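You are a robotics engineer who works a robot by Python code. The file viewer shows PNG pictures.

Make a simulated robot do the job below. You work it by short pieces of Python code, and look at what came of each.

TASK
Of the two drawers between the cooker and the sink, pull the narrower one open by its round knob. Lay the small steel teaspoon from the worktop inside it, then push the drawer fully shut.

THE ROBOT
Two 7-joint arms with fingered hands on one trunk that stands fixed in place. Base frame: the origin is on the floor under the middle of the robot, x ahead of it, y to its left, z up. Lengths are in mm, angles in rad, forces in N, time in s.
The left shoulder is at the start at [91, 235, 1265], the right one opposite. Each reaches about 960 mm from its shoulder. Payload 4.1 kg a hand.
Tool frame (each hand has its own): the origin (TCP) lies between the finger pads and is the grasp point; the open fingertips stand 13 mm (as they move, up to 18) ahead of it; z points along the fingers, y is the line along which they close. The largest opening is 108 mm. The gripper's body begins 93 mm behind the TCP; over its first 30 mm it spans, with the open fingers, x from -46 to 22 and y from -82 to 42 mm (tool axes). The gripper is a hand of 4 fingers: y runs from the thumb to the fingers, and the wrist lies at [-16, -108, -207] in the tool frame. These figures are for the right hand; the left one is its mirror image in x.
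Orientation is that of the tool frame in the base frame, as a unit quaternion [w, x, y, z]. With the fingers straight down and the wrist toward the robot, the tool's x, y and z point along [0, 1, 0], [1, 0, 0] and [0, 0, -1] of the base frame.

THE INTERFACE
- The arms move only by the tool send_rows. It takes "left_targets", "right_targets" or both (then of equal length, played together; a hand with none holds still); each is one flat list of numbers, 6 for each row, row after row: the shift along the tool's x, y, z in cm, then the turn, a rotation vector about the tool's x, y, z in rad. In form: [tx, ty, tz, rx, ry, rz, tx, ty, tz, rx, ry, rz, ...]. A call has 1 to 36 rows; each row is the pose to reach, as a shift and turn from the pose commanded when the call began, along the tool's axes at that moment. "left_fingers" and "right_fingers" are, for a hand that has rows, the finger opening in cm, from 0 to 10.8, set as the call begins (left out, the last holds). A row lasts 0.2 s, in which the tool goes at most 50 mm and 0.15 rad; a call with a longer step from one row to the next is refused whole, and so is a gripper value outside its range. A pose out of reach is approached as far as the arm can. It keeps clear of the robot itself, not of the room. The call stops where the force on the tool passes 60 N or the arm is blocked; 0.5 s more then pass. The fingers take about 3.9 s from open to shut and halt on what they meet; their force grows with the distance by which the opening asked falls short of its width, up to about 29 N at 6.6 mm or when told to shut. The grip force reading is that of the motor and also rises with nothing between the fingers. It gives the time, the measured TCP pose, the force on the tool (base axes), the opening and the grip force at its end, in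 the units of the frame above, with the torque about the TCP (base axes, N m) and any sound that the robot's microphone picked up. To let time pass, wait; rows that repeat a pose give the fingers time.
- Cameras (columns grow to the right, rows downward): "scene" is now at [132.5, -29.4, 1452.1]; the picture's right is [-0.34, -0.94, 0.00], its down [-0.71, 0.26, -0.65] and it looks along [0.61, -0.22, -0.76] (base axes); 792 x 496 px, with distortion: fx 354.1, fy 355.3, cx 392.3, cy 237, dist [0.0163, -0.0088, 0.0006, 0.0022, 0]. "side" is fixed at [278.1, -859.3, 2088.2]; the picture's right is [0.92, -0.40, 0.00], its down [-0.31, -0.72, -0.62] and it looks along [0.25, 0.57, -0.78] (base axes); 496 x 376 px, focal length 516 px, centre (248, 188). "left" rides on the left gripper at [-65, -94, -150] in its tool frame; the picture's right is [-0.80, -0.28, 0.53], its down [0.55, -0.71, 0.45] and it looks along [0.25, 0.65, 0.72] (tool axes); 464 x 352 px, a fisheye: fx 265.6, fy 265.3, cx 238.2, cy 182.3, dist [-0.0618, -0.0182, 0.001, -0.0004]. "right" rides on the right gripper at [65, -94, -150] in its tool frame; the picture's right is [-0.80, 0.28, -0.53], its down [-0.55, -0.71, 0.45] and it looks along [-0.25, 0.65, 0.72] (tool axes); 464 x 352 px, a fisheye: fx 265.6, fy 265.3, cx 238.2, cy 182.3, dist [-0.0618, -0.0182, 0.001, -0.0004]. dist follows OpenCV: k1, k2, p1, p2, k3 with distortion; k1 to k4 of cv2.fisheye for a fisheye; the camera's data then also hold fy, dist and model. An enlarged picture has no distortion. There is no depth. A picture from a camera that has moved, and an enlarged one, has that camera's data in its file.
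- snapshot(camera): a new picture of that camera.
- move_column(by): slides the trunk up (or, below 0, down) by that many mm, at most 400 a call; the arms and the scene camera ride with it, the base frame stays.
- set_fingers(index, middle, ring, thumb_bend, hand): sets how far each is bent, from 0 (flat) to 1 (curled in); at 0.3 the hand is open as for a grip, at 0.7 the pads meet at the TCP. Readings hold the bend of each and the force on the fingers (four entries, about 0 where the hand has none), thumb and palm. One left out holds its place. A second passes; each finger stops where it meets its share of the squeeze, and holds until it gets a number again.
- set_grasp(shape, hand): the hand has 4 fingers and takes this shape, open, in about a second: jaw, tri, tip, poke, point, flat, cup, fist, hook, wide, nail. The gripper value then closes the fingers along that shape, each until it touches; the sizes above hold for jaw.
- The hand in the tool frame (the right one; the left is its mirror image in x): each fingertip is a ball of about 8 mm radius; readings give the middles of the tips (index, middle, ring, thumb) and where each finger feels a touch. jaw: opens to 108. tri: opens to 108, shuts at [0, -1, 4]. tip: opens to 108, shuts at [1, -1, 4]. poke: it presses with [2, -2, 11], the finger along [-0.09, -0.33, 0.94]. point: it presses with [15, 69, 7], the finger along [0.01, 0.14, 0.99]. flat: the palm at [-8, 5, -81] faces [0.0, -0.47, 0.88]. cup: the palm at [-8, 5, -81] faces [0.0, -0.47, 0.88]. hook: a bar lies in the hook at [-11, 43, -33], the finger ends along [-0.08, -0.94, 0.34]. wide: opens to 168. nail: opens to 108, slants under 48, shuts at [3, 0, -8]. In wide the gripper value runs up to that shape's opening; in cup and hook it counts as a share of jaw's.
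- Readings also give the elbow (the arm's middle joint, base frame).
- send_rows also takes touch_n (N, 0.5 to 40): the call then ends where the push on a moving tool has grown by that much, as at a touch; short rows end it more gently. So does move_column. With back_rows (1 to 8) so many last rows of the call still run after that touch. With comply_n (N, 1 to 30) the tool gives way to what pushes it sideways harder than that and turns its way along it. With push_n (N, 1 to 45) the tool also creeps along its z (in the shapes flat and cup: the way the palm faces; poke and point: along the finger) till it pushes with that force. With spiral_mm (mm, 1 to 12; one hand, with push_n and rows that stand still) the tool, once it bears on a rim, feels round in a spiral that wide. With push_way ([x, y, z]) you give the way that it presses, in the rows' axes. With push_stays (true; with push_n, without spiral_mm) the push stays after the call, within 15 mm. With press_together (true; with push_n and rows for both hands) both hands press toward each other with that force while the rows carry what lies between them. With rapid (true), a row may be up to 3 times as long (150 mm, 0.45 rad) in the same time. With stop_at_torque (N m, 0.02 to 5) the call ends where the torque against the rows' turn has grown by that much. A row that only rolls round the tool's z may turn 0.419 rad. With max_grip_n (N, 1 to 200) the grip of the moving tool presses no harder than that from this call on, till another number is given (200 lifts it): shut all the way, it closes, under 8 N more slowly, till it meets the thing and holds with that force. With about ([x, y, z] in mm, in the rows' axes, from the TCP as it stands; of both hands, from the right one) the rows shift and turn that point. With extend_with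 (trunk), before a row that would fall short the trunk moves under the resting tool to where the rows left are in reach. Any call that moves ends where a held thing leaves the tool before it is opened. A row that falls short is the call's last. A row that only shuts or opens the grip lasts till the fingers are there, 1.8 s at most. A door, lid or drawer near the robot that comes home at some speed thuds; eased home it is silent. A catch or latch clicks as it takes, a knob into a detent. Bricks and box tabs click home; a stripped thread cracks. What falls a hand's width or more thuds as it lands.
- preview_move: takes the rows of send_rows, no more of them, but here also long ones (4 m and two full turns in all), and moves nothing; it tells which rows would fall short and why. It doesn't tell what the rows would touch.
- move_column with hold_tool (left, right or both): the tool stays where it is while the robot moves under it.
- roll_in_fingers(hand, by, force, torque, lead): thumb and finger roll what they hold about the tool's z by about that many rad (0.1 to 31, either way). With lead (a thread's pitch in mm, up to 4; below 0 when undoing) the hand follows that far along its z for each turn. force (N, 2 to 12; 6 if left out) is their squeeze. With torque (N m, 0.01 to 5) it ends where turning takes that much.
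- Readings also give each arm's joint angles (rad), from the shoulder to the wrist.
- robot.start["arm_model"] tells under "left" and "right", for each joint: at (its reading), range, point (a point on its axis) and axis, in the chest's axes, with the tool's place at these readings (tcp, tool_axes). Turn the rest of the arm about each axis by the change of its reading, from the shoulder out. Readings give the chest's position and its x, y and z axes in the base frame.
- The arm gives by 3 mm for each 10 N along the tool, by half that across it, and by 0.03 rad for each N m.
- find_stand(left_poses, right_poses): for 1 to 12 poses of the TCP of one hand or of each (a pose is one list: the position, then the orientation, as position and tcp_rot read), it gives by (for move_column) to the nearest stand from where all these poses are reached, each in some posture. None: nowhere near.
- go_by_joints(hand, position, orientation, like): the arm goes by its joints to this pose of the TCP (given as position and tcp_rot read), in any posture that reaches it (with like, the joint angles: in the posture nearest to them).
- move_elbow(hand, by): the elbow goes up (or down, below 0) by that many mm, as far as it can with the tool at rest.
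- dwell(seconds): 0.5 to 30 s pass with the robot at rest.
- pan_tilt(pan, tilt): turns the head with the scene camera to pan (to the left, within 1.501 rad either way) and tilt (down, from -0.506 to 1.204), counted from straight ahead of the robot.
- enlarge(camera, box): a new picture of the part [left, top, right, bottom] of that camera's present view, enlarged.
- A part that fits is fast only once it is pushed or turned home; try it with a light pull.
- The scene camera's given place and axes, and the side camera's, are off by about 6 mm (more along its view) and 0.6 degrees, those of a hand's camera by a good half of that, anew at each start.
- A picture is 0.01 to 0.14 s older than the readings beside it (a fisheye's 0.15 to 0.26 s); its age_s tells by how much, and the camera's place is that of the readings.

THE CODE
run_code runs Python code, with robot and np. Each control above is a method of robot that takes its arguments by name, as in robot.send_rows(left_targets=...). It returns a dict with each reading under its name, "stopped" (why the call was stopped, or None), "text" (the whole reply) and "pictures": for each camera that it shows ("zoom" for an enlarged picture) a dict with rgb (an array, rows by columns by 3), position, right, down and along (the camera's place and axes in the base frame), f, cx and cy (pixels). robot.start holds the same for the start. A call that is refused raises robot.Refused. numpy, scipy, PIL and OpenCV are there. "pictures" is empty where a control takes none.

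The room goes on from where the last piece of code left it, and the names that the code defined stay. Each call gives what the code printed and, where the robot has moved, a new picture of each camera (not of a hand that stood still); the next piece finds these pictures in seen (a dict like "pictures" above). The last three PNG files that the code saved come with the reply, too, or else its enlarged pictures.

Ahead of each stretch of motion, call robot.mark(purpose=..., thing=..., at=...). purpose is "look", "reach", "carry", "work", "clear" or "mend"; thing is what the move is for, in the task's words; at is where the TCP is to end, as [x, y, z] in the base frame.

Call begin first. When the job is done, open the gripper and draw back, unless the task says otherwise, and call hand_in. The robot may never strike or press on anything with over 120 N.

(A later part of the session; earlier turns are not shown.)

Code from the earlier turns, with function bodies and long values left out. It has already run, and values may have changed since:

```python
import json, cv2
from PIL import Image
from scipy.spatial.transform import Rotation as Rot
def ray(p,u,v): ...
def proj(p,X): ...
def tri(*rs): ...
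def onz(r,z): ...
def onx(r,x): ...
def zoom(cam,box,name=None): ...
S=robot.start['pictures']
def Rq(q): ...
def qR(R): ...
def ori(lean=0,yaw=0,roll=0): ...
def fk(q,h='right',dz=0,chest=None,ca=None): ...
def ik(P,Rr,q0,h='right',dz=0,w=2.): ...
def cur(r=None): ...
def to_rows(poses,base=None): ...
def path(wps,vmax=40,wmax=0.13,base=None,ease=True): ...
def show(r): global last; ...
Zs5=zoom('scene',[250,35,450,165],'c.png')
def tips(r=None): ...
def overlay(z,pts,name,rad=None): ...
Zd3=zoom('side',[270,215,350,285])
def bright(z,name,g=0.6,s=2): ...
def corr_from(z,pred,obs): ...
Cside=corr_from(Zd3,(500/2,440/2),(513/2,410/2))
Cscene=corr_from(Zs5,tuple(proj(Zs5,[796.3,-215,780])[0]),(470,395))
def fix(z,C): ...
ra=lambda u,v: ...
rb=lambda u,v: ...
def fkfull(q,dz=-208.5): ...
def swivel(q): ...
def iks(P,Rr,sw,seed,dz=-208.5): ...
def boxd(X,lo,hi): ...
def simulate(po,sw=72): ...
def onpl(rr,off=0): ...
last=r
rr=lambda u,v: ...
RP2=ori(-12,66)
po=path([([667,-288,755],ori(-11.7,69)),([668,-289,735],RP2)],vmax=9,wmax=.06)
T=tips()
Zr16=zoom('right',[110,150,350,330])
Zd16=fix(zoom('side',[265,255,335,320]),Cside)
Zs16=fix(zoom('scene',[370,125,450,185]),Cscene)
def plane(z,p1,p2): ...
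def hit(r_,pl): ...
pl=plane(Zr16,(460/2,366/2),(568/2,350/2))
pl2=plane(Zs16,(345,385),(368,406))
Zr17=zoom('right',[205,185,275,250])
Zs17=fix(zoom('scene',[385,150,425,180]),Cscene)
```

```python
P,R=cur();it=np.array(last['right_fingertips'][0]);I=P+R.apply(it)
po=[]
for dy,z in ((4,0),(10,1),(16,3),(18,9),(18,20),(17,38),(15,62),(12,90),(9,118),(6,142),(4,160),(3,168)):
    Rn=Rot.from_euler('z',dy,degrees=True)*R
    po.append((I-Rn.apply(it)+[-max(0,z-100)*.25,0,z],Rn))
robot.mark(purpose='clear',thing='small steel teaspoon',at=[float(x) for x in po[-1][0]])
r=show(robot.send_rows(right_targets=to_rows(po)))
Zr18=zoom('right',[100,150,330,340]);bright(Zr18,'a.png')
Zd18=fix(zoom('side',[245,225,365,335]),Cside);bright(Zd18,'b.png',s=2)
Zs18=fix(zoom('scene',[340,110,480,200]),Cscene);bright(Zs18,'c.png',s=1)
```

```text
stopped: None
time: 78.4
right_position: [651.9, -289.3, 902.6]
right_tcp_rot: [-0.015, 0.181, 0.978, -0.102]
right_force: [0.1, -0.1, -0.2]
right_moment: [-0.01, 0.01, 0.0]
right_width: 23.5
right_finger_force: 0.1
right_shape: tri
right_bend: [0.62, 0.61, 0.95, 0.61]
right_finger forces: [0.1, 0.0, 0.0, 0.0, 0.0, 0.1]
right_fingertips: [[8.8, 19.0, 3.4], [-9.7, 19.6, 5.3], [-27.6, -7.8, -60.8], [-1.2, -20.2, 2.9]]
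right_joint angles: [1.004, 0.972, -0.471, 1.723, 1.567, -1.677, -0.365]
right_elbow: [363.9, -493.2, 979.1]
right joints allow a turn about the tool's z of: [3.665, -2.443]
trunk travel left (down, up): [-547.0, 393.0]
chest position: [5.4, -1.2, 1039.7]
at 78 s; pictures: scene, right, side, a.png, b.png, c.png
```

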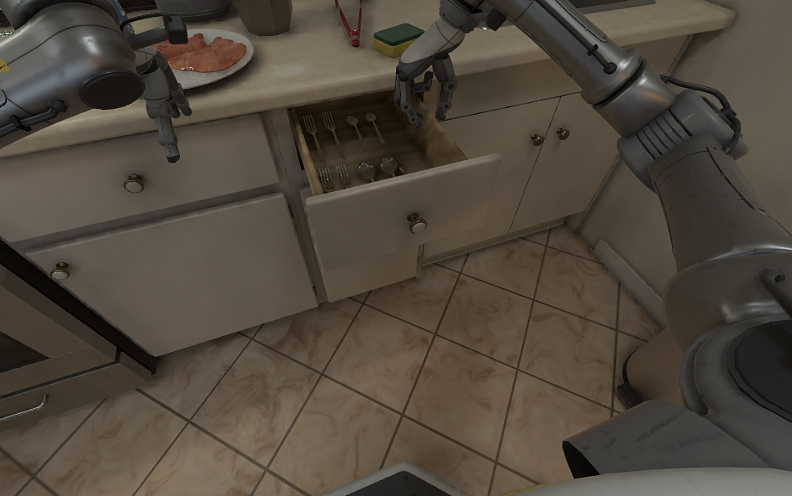

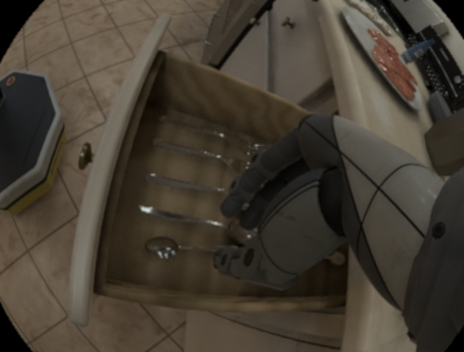

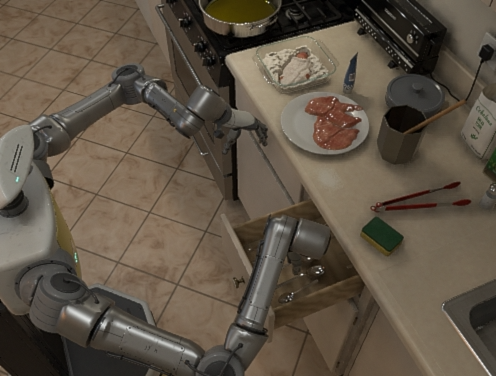

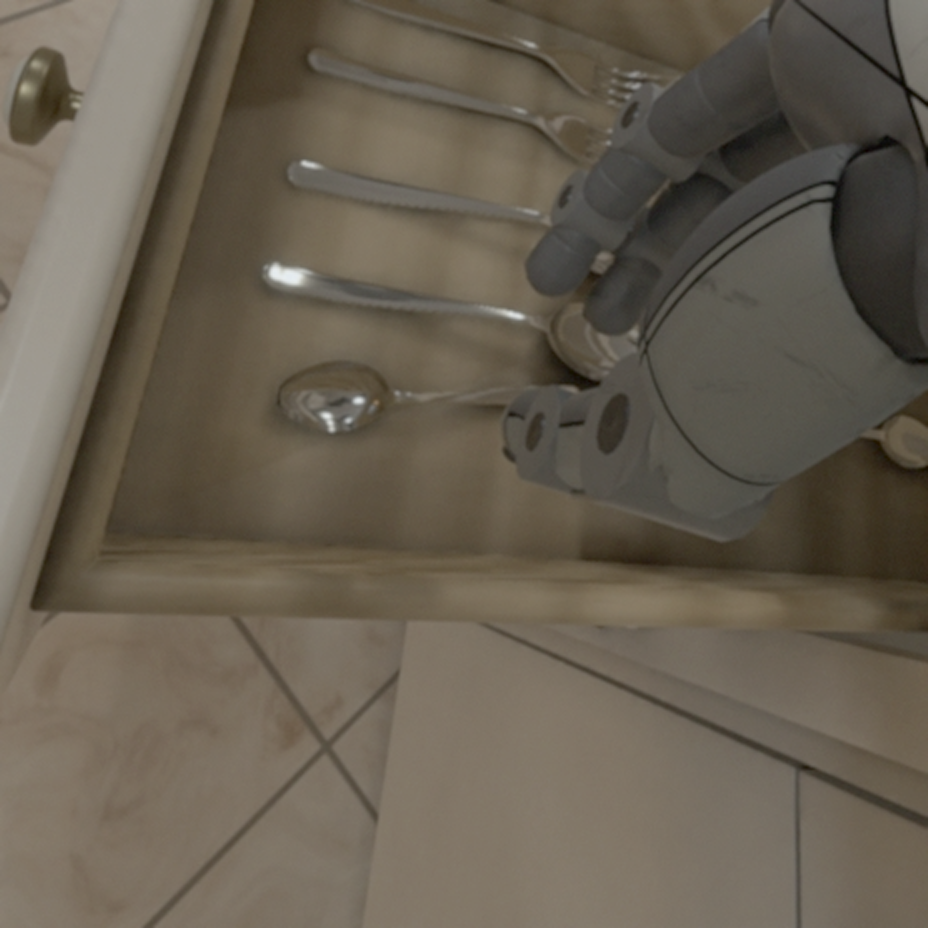

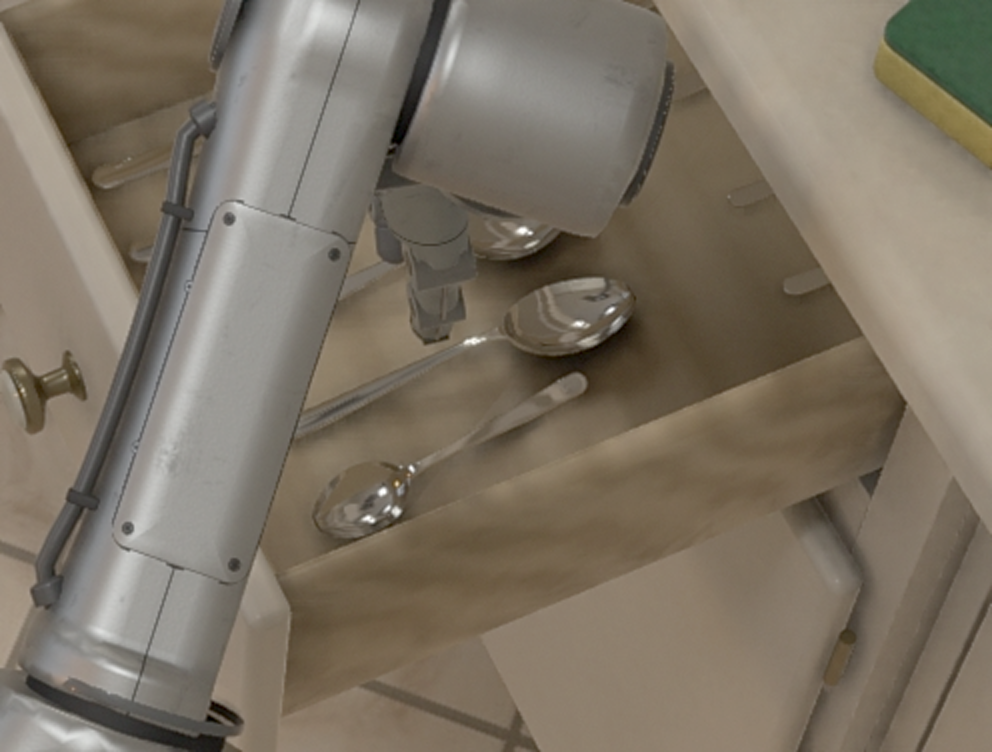

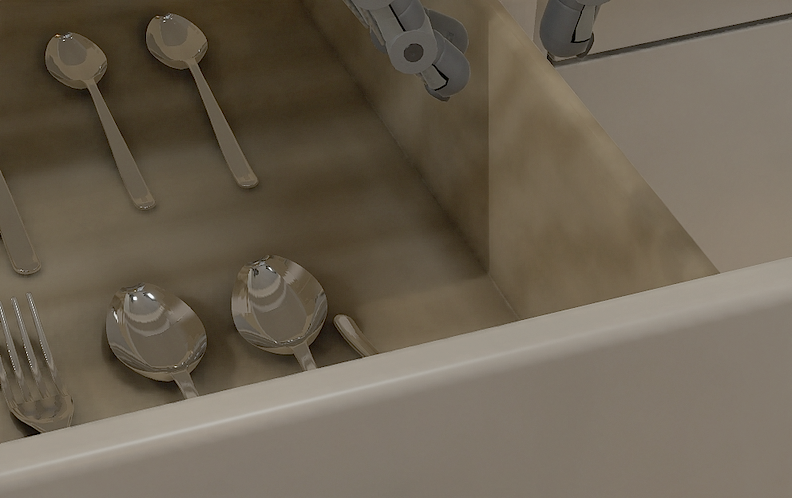

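```python
RC=ori(68,20)
way=[([570,-300,925],ori(10,60)),([497,-300,885],ori(38,45)),([495,-290,810],ori(62,26)),([518,-285,778],RC)]
po=path(way,vmax=35,wmax=.12);print(len(po))
push=[([600,-285,778],RC),([700,-285,778],RC),([812,-285,778],RC)]
print(robot.preview_move(right_targets=to_rows(po+push))['text'])
HP=np.array([[9,7,5],[-10,5,5],[1,-9,4],[9,20,4],[-10,20,5],[0,-20,4],[-30,35,-35],[-28,0,-40],[10,38,-22],[-10,38,-25],[-35,35,-70],[65,-94,-150],[0,-40,-58],[-15,-50,-120]])
q=np.array(last['right_joint angles'])
for Pp,Rp in po+push[-1:]:
    q,e=iks(np.array(Pp),Rp,66,q);p,a=fkfull(q)
    arm=np.r_[np.linspace(p[3],p[5]-65*a[5],10),[p[5],p[6]]];H=Pp+Rp.apply(HP)
    print(np.round(Pp),q.round(2),round(e,1),'front: arm',boxd(arm,[544,-380,690],[564,-40,869]).min().round(),'hand',boxd(H,[544,-380,690],[564,-40,869]).min().round(),'knob',np.linalg.norm(H-[521,-215,780],axis=1).min().round(),'top',boxd(H,[795,-900,880],[1400,900,924]).min().round())
print((RC.apply(HP)).round())
```

```text
15
every row is in reach
right fingertips at the last pose, as now bent (base frame): [[819.0, -271.0, 794.0], [827.0, -289.0, 794.0], [766.0, -329.0, 793.0], [808.0, -286.0, 758.0]]
[ 645. -290.  906.] [ 1.02  1.05 -0.55  1.74  1.63 -1.57 -0.36] 0.0 front: arm 218.0 hand 81.0 knob 179.0 top 108.0
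[ 627. -293.  913.] [ 0.95  1.11 -0.48  1.83  1.67 -1.51 -0.32] 0.0 front: arm 221.0 hand 69.0 knob 175.0 top 128.0
[ 600. -298.  921.] [ 0.81  1.18 -0.35  1.95  1.72 -1.4  -0.27] 0.0 front: arm 215.0 hand 55.0 knob 170.0 top 157.0
[ 577. -300.  925.] [ 0.65  1.23 -0.21  2.05  1.75 -1.28 -0.23] 0.0 front: arm 207.0 hand 49.0 knob 167.0 top 182.0
[ 555. -300.  923.] [ 0.47  1.26 -0.07  2.16  1.73 -1.15 -0.2 ] 0.0 front: arm 199.0 hand 46.0 knob 161.0 top 206.0
[ 533. -300.  916.] [ 0.25  1.25  0.08  2.27  1.68 -1.01 -0.17] 0.0 front: arm 191.0 hand 42.0 knob 153.0 top 230.0
[ 513. -300.  905.] [ 0.05  1.22  0.19  2.36  1.61 -0.87 -0.15] 0.0 front: arm 187.0 hand 39.0 knob 144.0 top 252.0
[ 500. -300.  893.] [-0.1   1.16  0.23  2.42  1.53 -0.72 -0.15] 0.0 front: arm 185.0 hand 39.0 knob 136.0 top 268.0
[ 497. -300.  880.] [-0.2   1.1   0.21  2.46  1.4  -0.58 -0.14] 0.0 front: arm 183.0 hand 34.0 knob 126.0 top 275.0
[ 496. -298.  865.] [-0.27  1.03  0.13  2.48  1.17 -0.41 -0.07] 0.0 front: arm 183.0 hand 29.0 knob 114.0 top 279.0
[ 495. -296.  847.] [-0.33  0.97 -0.01  2.45  0.8  -0.22  0.12] 0.0 front: arm 188.0 hand 30.0 knob 100.0 top 281.0
[ 495. -292.  826.] [-0.34  0.85 -0.15  2.3  -0.02 -0.    0.75] 0.1 front: arm 197.0 hand 31.0 knob 85.0 top 285.0
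[ 497. -289.  803.] [-0.37  0.66 -0.15  2.32  0.32 -0.    0.25] 0.5 front: arm 203.0 hand 31.0 knob 72.0 top 288.0
[ 512. -286.  785.] [-0.35  0.55 -0.14  2.31  0.67 -0.   -0.17] 1.0 front: arm 194.0 hand 17.0 knob 61.0 top 279.0
[ 518. -285.  778.] [-0.34  0.53 -0.12  2.3   0.9  -0.   -0.42] 1.4 front: arm 189.0 hand 11.0 knob 59.0 top 276.0
[ 812 -285  778] [ 0.52  0.79 -0.63  1.52  1.51  0.34 -0.6 ] 0.0 front: arm 5.0 hand 62.0 knob 130.0 top 48.0
[[   4.   11.    5.]
 [  10.   -7.    3.]
 [  -0.    1.  -10.]
 [   7.   12.   17.]
 [  15.   -5.   17.]
 [  -4.   -1.  -20.]
 [  -8.  -35.   46.]
 [ -25.  -39.   15.]
 [  -9.    7.   43.]
 [  -5.  -12.   45.]
 [ -37.  -51.   59.]
 [-186.    1.  -31.]
 [ -65.  -24.  -15.]
 [-117.  -59.   -1.]]
at 78 s; pictures: scene, side
```

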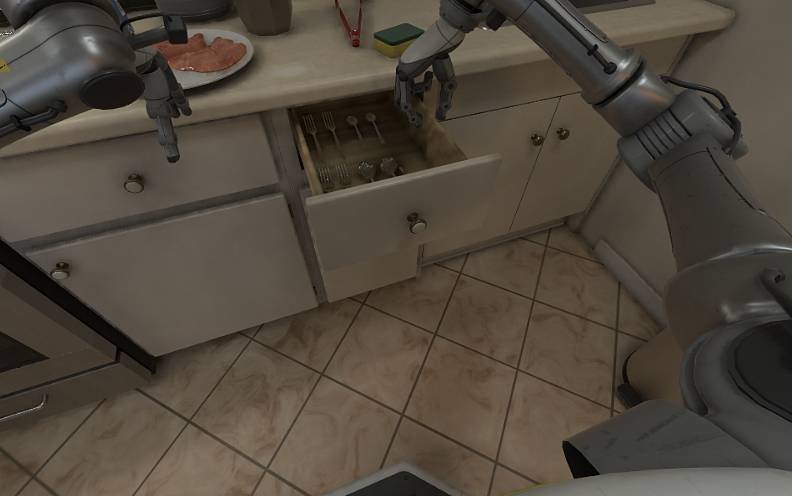

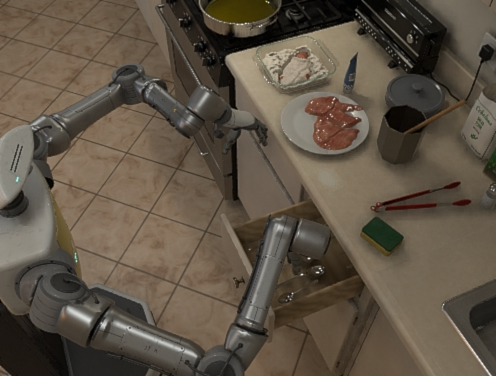

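```python
RC=ori(60,-3)
way=[([572,-315,925],ori(10,52)),([503,-325,880],ori(30,26)),([503,-310,810],ori(50,4)),([520,-295,775],RC)]
po=path(way,vmax=35,wmax=.12);print(len(po))
push=[([600,-295,775],RC),([700,-295,775],RC),([812,-295,775],RC)]
print(robot.preview_move(right_targets=to_rows(po+push))['text'])
q=np.array(last['right_joint angles'])
for Pp,Rp in po+push:
    q,e=iks(np.array(Pp),Rp,66,q);p,a=fkfull(q)
    H=Pp+Rp.apply(np.delete(HP,[3,4,5],0))
    print(np.round(Pp),q.round(2),round(e,1),'hand',boxd(H,[544,-380,690],[564,-40,869]).min().round(),'knob',np.linalg.norm(H-[521,-215,780],axis=1).min().round(),'top',boxd(H,[795,-900,880],[1400,900,924]).min().round(),p[3].round())
```

```text
16
every row is in reach
right fingertips at the last pose, as now bent (base frame): [[826.0, -285.0, 789.0], [825.0, -304.0, 789.0], [755.0, -318.0, 798.0], [805.0, -294.0, 756.0]]
[ 646. -291.  906.] [ 1.02  1.05 -0.55  1.74  1.63 -1.57 -0.36] 0.0 hand 82.0 knob 182.0 top 107.0 [ 352. -512. 1001.]
[ 631. -297.  913.] [ 0.96  1.1  -0.49  1.82  1.65 -1.51 -0.3 ] 0.0 hand 72.0 knob 180.0 top 122.0 [ 330. -531.  998.]
[ 609. -305.  920.] [ 0.83  1.18 -0.37  1.94  1.67 -1.41 -0.22] 0.0 hand 61.0 knob 177.0 top 147.0 [ 293. -556.  990.]
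[ 588. -311.  924.] [ 0.68  1.23 -0.25  2.04  1.67 -1.3  -0.15] 0.0 hand 54.0 knob 175.0 top 169.0 [ 254. -576.  980.]
[ 569. -316.  925.] [ 0.51  1.27 -0.11  2.14  1.63 -1.19 -0.07] 0.0 hand 50.0 knob 173.0 top 190.0 [ 216. -590.  967.]
[ 549. -319.  920.] [ 0.32  1.28  0.01  2.27  1.52 -1.09  0.05] 0.0 hand 45.0 knob 167.0 top 212.0 [ 175. -600.  952.]
[ 528. -322.  910.] [ 0.13  1.26  0.12  2.39  1.35 -0.98  0.17] 0.0 hand 39.0 knob 159.0 top 234.0 [ 132. -603.  933.]
[ 512. -324.  897.] [-0.03  1.22  0.16  2.48  1.14 -0.89  0.31] 0.0 hand 33.0 knob 151.0 top 253.0 [  93. -601.  913.]
[ 503. -325.  883.] [-0.24  1.41  0.03  2.49  0.66 -0.54  0.73] 1.4 hand 32.0 knob 142.0 top 266.0 [  56. -618.  979.]
[ 503. -324.  869.] [-0.26  1.32 -0.07  2.49  0.28 -0.55  0.96] 0.8 hand 31.0 knob 133.0 top 272.0 [  43. -610.  942.]
[ 503. -321.  853.] [-0.25  1.14 -0.15  2.49  0.03 -0.62  1.  ] 0.4 hand 31.0 knob 121.0 top 276.0 [  30. -585.  878.]
[ 503. -317.  834.] [-0.26  1.   -0.24  2.45 -0.28 -0.64  1.11] 0.0 hand 31.0 knob 107.0 top 280.0 [  18. -557.  831.]
[ 503. -311.  815.] [-0.26  0.95 -0.35  2.37 -0.66 -0.65  1.39] 0.0 hand 33.0 knob 95.0 top 285.0 [  13. -544.  814.]
[ 508. -304.  794.] [-0.23  0.92 -0.46  2.26 -1.01 -0.72  1.66] 0.0 hand 28.0 knob 82.0 top 286.0 [  21. -534.  799.]
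[ 517. -298.  780.] [-0.17  0.9  -0.55  2.18 -1.18 -0.81  1.8 ] 0.0 hand 19.0 knob 74.0 top 282.0 [  38. -530.  791.]
[ 520. -295.  775.] [-0.14  0.9  -0.59  2.15 -1.24 -0.85  1.85] 0.0 hand 16.0 knob 72.0 top 281.0 [  45. -528.  789.]
[ 600 -295  775] [ 0.08  0.9  -0.66  1.98 -1.12 -0.85  1.86] 0.0 hand 0.0 knob 78.0 top 204.0 [ 123. -526.  791.]
[ 700 -295  775] [ 0.33  0.86 -0.74  1.72 -1.06 -0.79  1.94] 0.0 hand 6.0 knob 14.0 top 113.0 [ 208. -508.  801.]
[ 812 -295  775] [ 0.58  0.77 -0.81  1.34 -1.11 -0.66  2.12] 0.0 hand 75.0 knob 118.0 top 49.0 [ 293. -467.  820.]
at 78 s; pictures: scene, side
```

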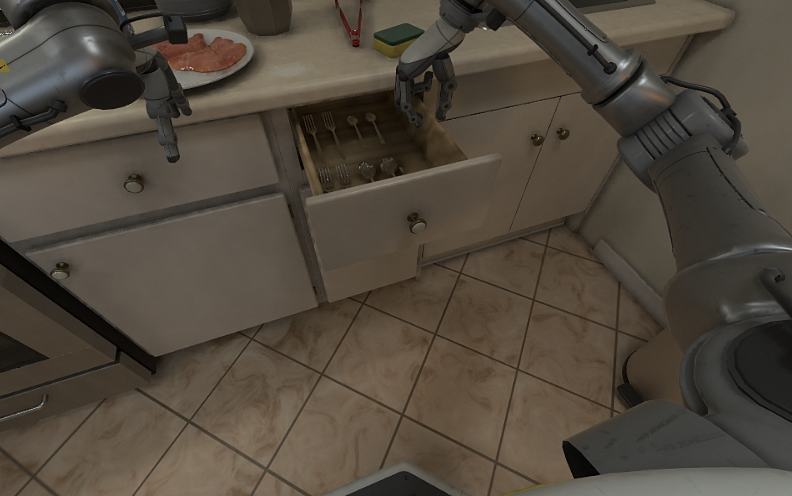

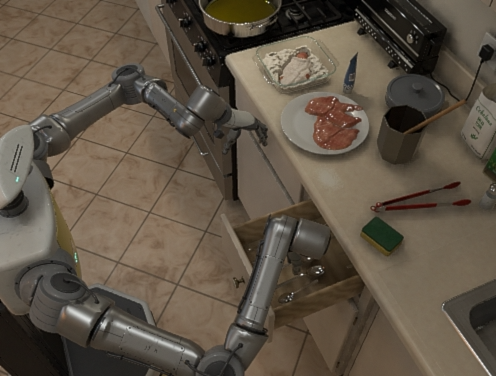

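```python
way=[([575,-330,925],ori(10,54)),([506,-350,878],ori(30,28)),([506,-325,805],ori(50,4)),([521,-295,775],RC)]
po=path(way,vmax=33,wmax=.11)
t=robot.preview_move(right_targets=to_rows(po))['text'];print(t)
assert t.startswith('every row')
robot.mark(purpose='reach',thing='narrower drawer (its front)',at=[521,-295,775])
r=show(robot.send_rows(right_targets=to_rows(po),right_fingers=0.3,max_grip_n=200))
P,R=cur()
assert r['stopped'] is None and np.linalg.norm(P-[521,-295,775])<8
robot.mark(purpose='work',thing='narrower drawer (push fully shut)',at=[809,-295,775])
xs=[3,7,12,19,29,42,58,76,94,112,130,148,166,184,201,216,229,240,249,256,261,264]
r=show(robot.send_rows(right_targets=to_rows([(P+[x,0,0],R) for x in xs])))
```

```text
every row is in reach
right fingertips at the last pose, as now bent (base frame): [[535.0, -286.0, 790.0], [534.0, -305.0, 789.0], [464.0, -319.0, 799.0], [514.0, -295.0, 757.0]]
stopped: None
time: 83.1
right_position: [520.8, -294.9, 776.6]
right_tcp_rot: [0.361, 0.628, 0.598, 0.342]
right_force: [0.4, 0.4, 0.4]
right_moment: [0.02, 0.01, -0.03]
right_width: 3.7
right_finger_force: 0.0
right_shape: tri
right_bend: [0.7, 0.69, 0.95, 0.69]
right_finger forces: [0.0, 0.0, 0.0, 0.0, 0.0, 0.0]
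right_fingertips: [[9.4, 9.8, 4.3], [-8.8, 9.5, 4.6], [-26.5, -7.2, -60.2], [1.2, -10.2, 2.9]]
right_joint angles: [-0.326, 0.086, -0.131, 2.269, -0.41, -0.284, 0.436]
right_elbow: [-29.4, -263.8, 668.2]
right joints allow a turn about the tool's z of: [0.175, -3.142]
trunk travel left (down, up): [-547.0, 393.0]
chest position: [3.6, -0.9, 1040.1]
stopped: None
time: 88.0
right_position: [784.4, -295.4, 777.2]
right_tcp_rot: [0.361, 0.628, 0.598, 0.343]
right_force: [-3.6, -0.7, -0.1]
right_moment: [-0.01, -0.02, 0.06]
right_width: 2.9
right_finger_force: 0.0
right_shape: tri
right_bend: [0.68, 0.69, 0.95, 0.68]
right_finger forces: [3.6, 0.0, 0.0, 0.0, 0.0, 0.0]
right_fingertips: [[9.2, 8.5, 4.9], [-8.8, 9.5, 4.6], [-26.5, -7.2, -60.2], [1.2, -10.2, 2.9]]
right_touch: [[4.7, 12.3, 13.2], -, -, -]
right_joint angles: [0.34, 0.047, 0.065, 1.569, -0.36, -0.22, 0.38]
right_elbow: [229.8, -247.8, 690.3]
right joints allow a turn about the tool's z of: [0.175, -5.585]
trunk travel left (down, up): [-547.0, 393.0]
chest position: [4.0, 0.0, 1039.4]
at 88 s; pictures: scene, right, side
```

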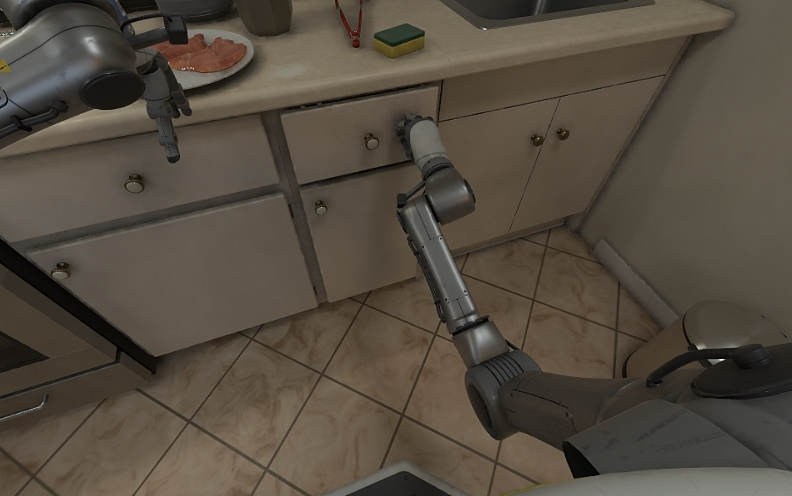

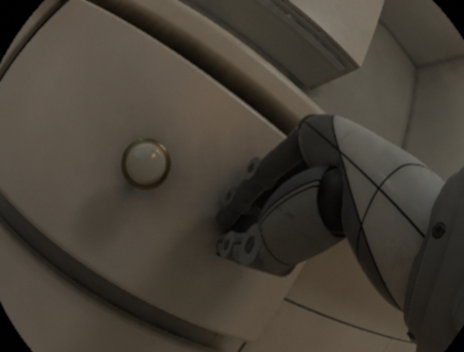

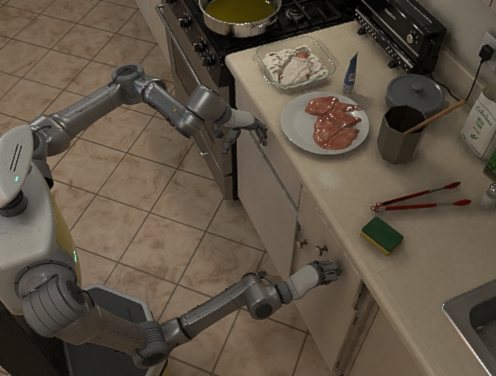

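```python
P,R=cur()
robot.mark(purpose='work',thing='narrower drawer (push fully shut)',at=[808,-295,777])
xs=[3,7,11,14,17,19.5,21.5,23,24.5,26,27.5,29,30.5]
r=show(robot.send_rows(right_targets=to_rows([(P+[x,0,0],R) for x in xs]),touch_n=7))
Zs19=zoom('scene',[250,35,450,165],'a.png')
print(onz(ray(Zs5,470,395),780))
Zd19=zoom('side',[270,215,350,285])
Image.fromarray(np.hstack([Zd3['rgb'],Zd19['rgb']])).resize((1984,752)).save('b.png')
```

```text
stopped: stopped in row 13 (right hand): the force on the tool changed by as much as was asked; the commanded pose now lies on the row's line, as far along as the tool got
time: 91.1
right_position: [809.4, -295.6, 778.6]
right_tcp_rot: [0.361, 0.628, 0.598, 0.343]
right_force: [-7.8, 1.0, -0.3]
right_moment: [-0.03, -0.03, 0.0]
right_width: 3.2
right_finger_force: 0.0
right_shape: tri
right_bend: [0.7, 0.68, 0.95, 0.68]
right_finger forces: [7.6, 0.0, 0.1, 0.0, 0.0, 0.0]
right_fingertips: [[9.0, 7.5, 4.3], [-9.9, 9.8, 4.5], [-26.5, -7.2, -60.2], [1.2, -10.2, 2.9]]
right_touch: [[4.7, 9.3, 12.7], -, -, -]
right_joint angles: [0.405, 0.042, 0.094, 1.48, -0.358, -0.19, 0.368]
right_elbow: [252.0, -245.5, 700.5]
right joints allow a turn about the tool's z of: [0.175, -5.76]
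trunk travel left (down, up): [-547.0, 393.0]
chest position: [3.2, 0.1, 1040.2]
stopped in row 13 (right hand): the force on the tool changed by as much as was asked; the commanded pose now lies on the row's line, as far along as the tool got
[ 794.323 -215.583  780.   ]
at 91 s; pictures: scene, right, side, a.png, b.png
```

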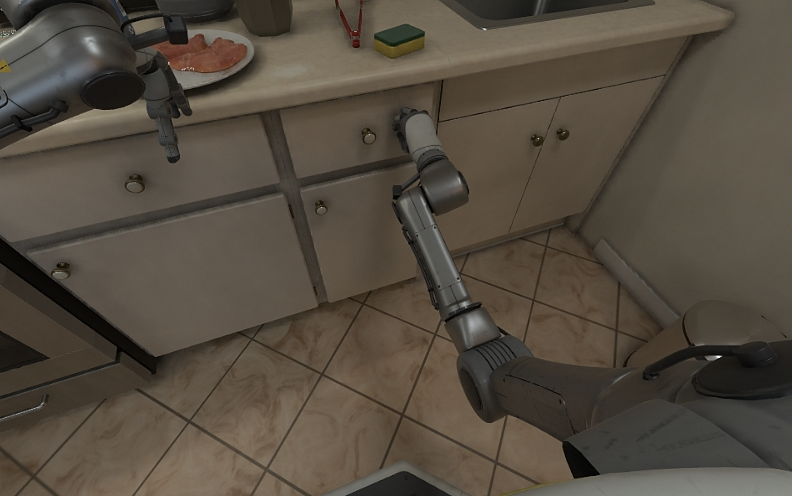

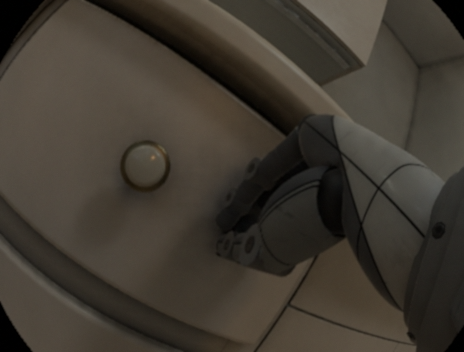

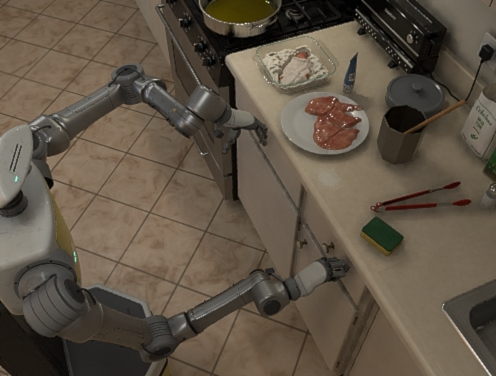

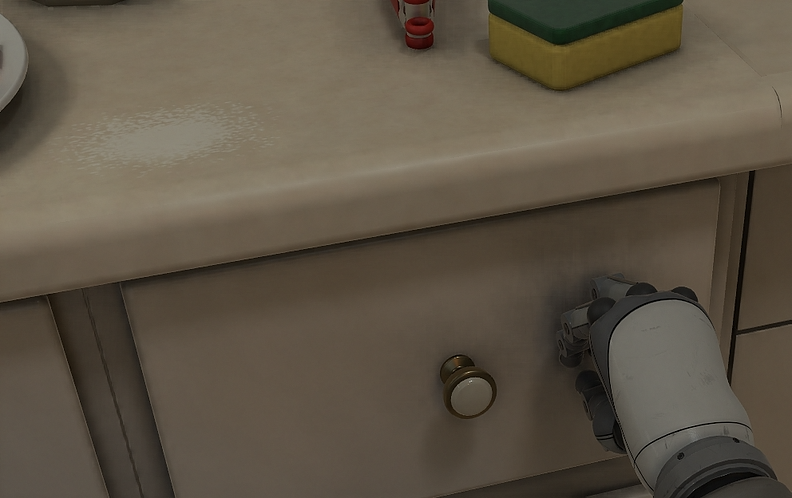

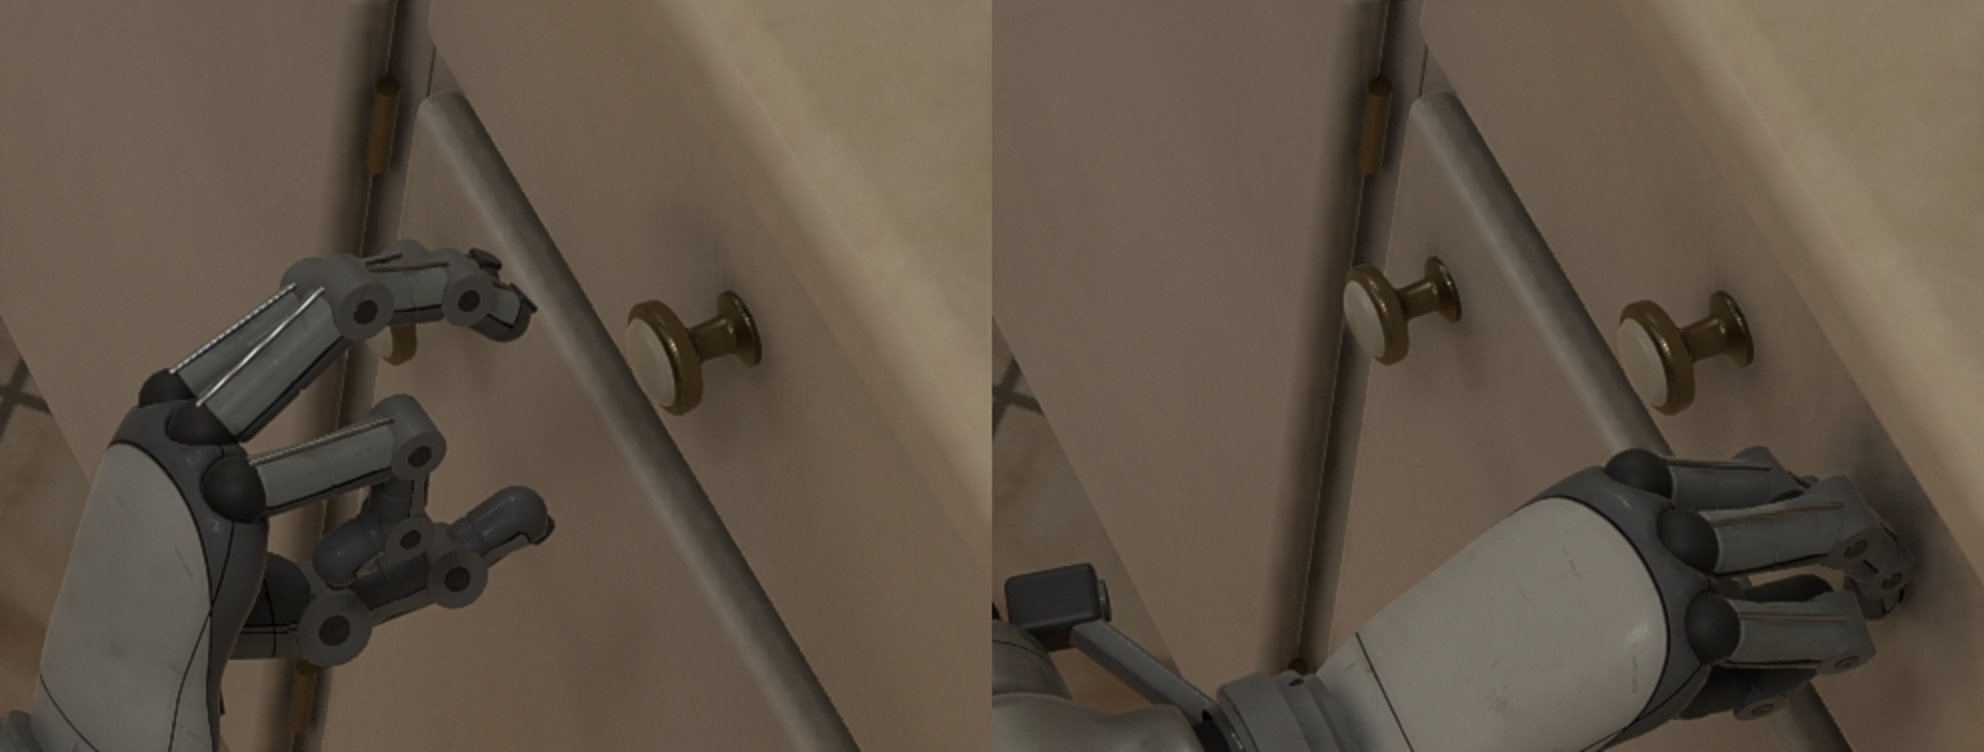

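```python
P,R=cur()
tgt=P+[-150,-10,20]
robot.mark(purpose='clear',thing='narrower drawer',at=[float(x) for x in tgt])
r=show(robot.send_rows(right_targets=to_rows(path([(tgt,R)],vmax=18)),right_fingers=7))
Zd20=zoom('side',[270,215,350,285])
tp=Zd3['rgb'][140:212,308:386];m=cv2.matchTemplate(Zd20['rgb'],tp,cv2.TM_CCOEFF_NORMED);print('knob shift px',np.array(cv2.minMaxLoc(m)[3])-[308,140],m.max())
sd=robot.snapshot(camera='side')['pictures']['side']['rgb']
Image.fromarray(np.hstack([S['side']['rgb'],sd])).resize((1984,752)).save('b.png')
```

```text
stopped: None
time: 93.4
right_position: [662.0, -305.9, 795.9]
right_tcp_rot: [0.361, 0.628, 0.598, 0.342]
right_force: [-0.1, -0.2, 0.1]
right_moment: [-0.01, 0.01, 0.05]
right_width: 71.3
right_finger_force: 0.1
right_shape: tri
right_bend: [0.44, 0.44, 0.95, 0.43]
right_finger forces: [0.0, 0.0, 0.0, 0.0, 0.0, 0.0]
right_fingertips: [[8.9, 42.8, 4.6], [-9.2, 41.9, 3.6], [-26.5, -7.2, -60.2], [-3.9, -42.1, 2.4]]
right_joint angles: [0.052, 0.119, -0.045, 1.997, -0.325, -0.38, 0.408]
right_elbow: [123.5, -281.6, 661.7]
right joints allow a turn about the tool's z of: [0.175, -2.443]
trunk travel left (down, up): [-547.0, 393.0]
chest position: [3.5, -0.1, 1040.2]
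knob shift px [0 0] 0.9912724
at 93 s; pictures: scene, right, side, b.png
```

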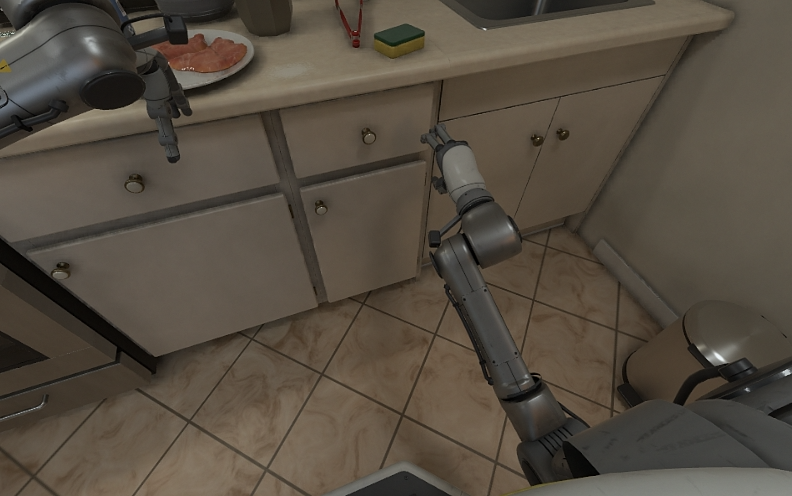

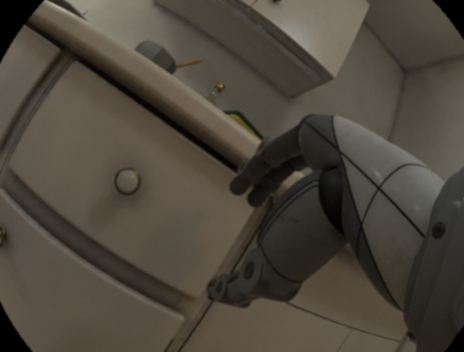

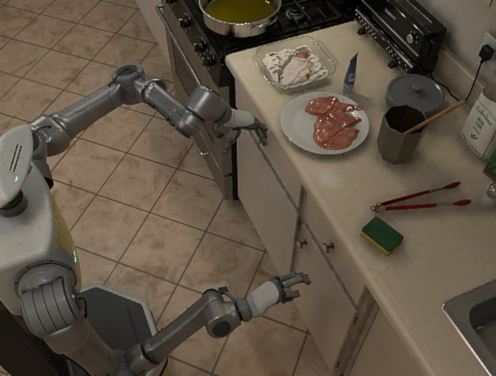

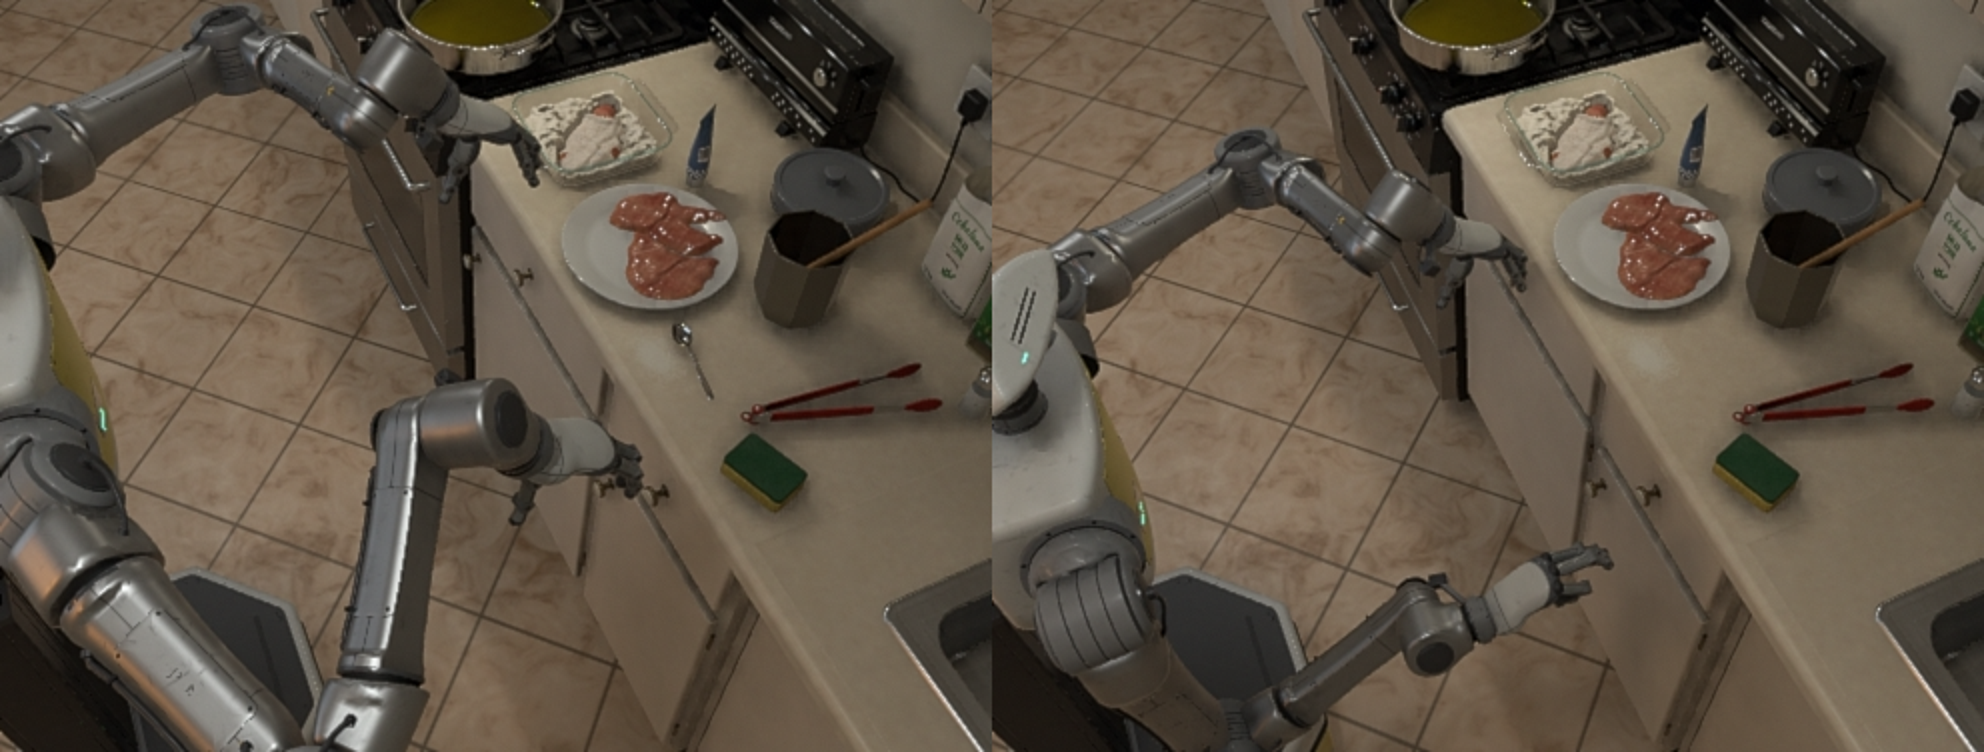

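Request:
hand_in()

```text
Handed in.
```

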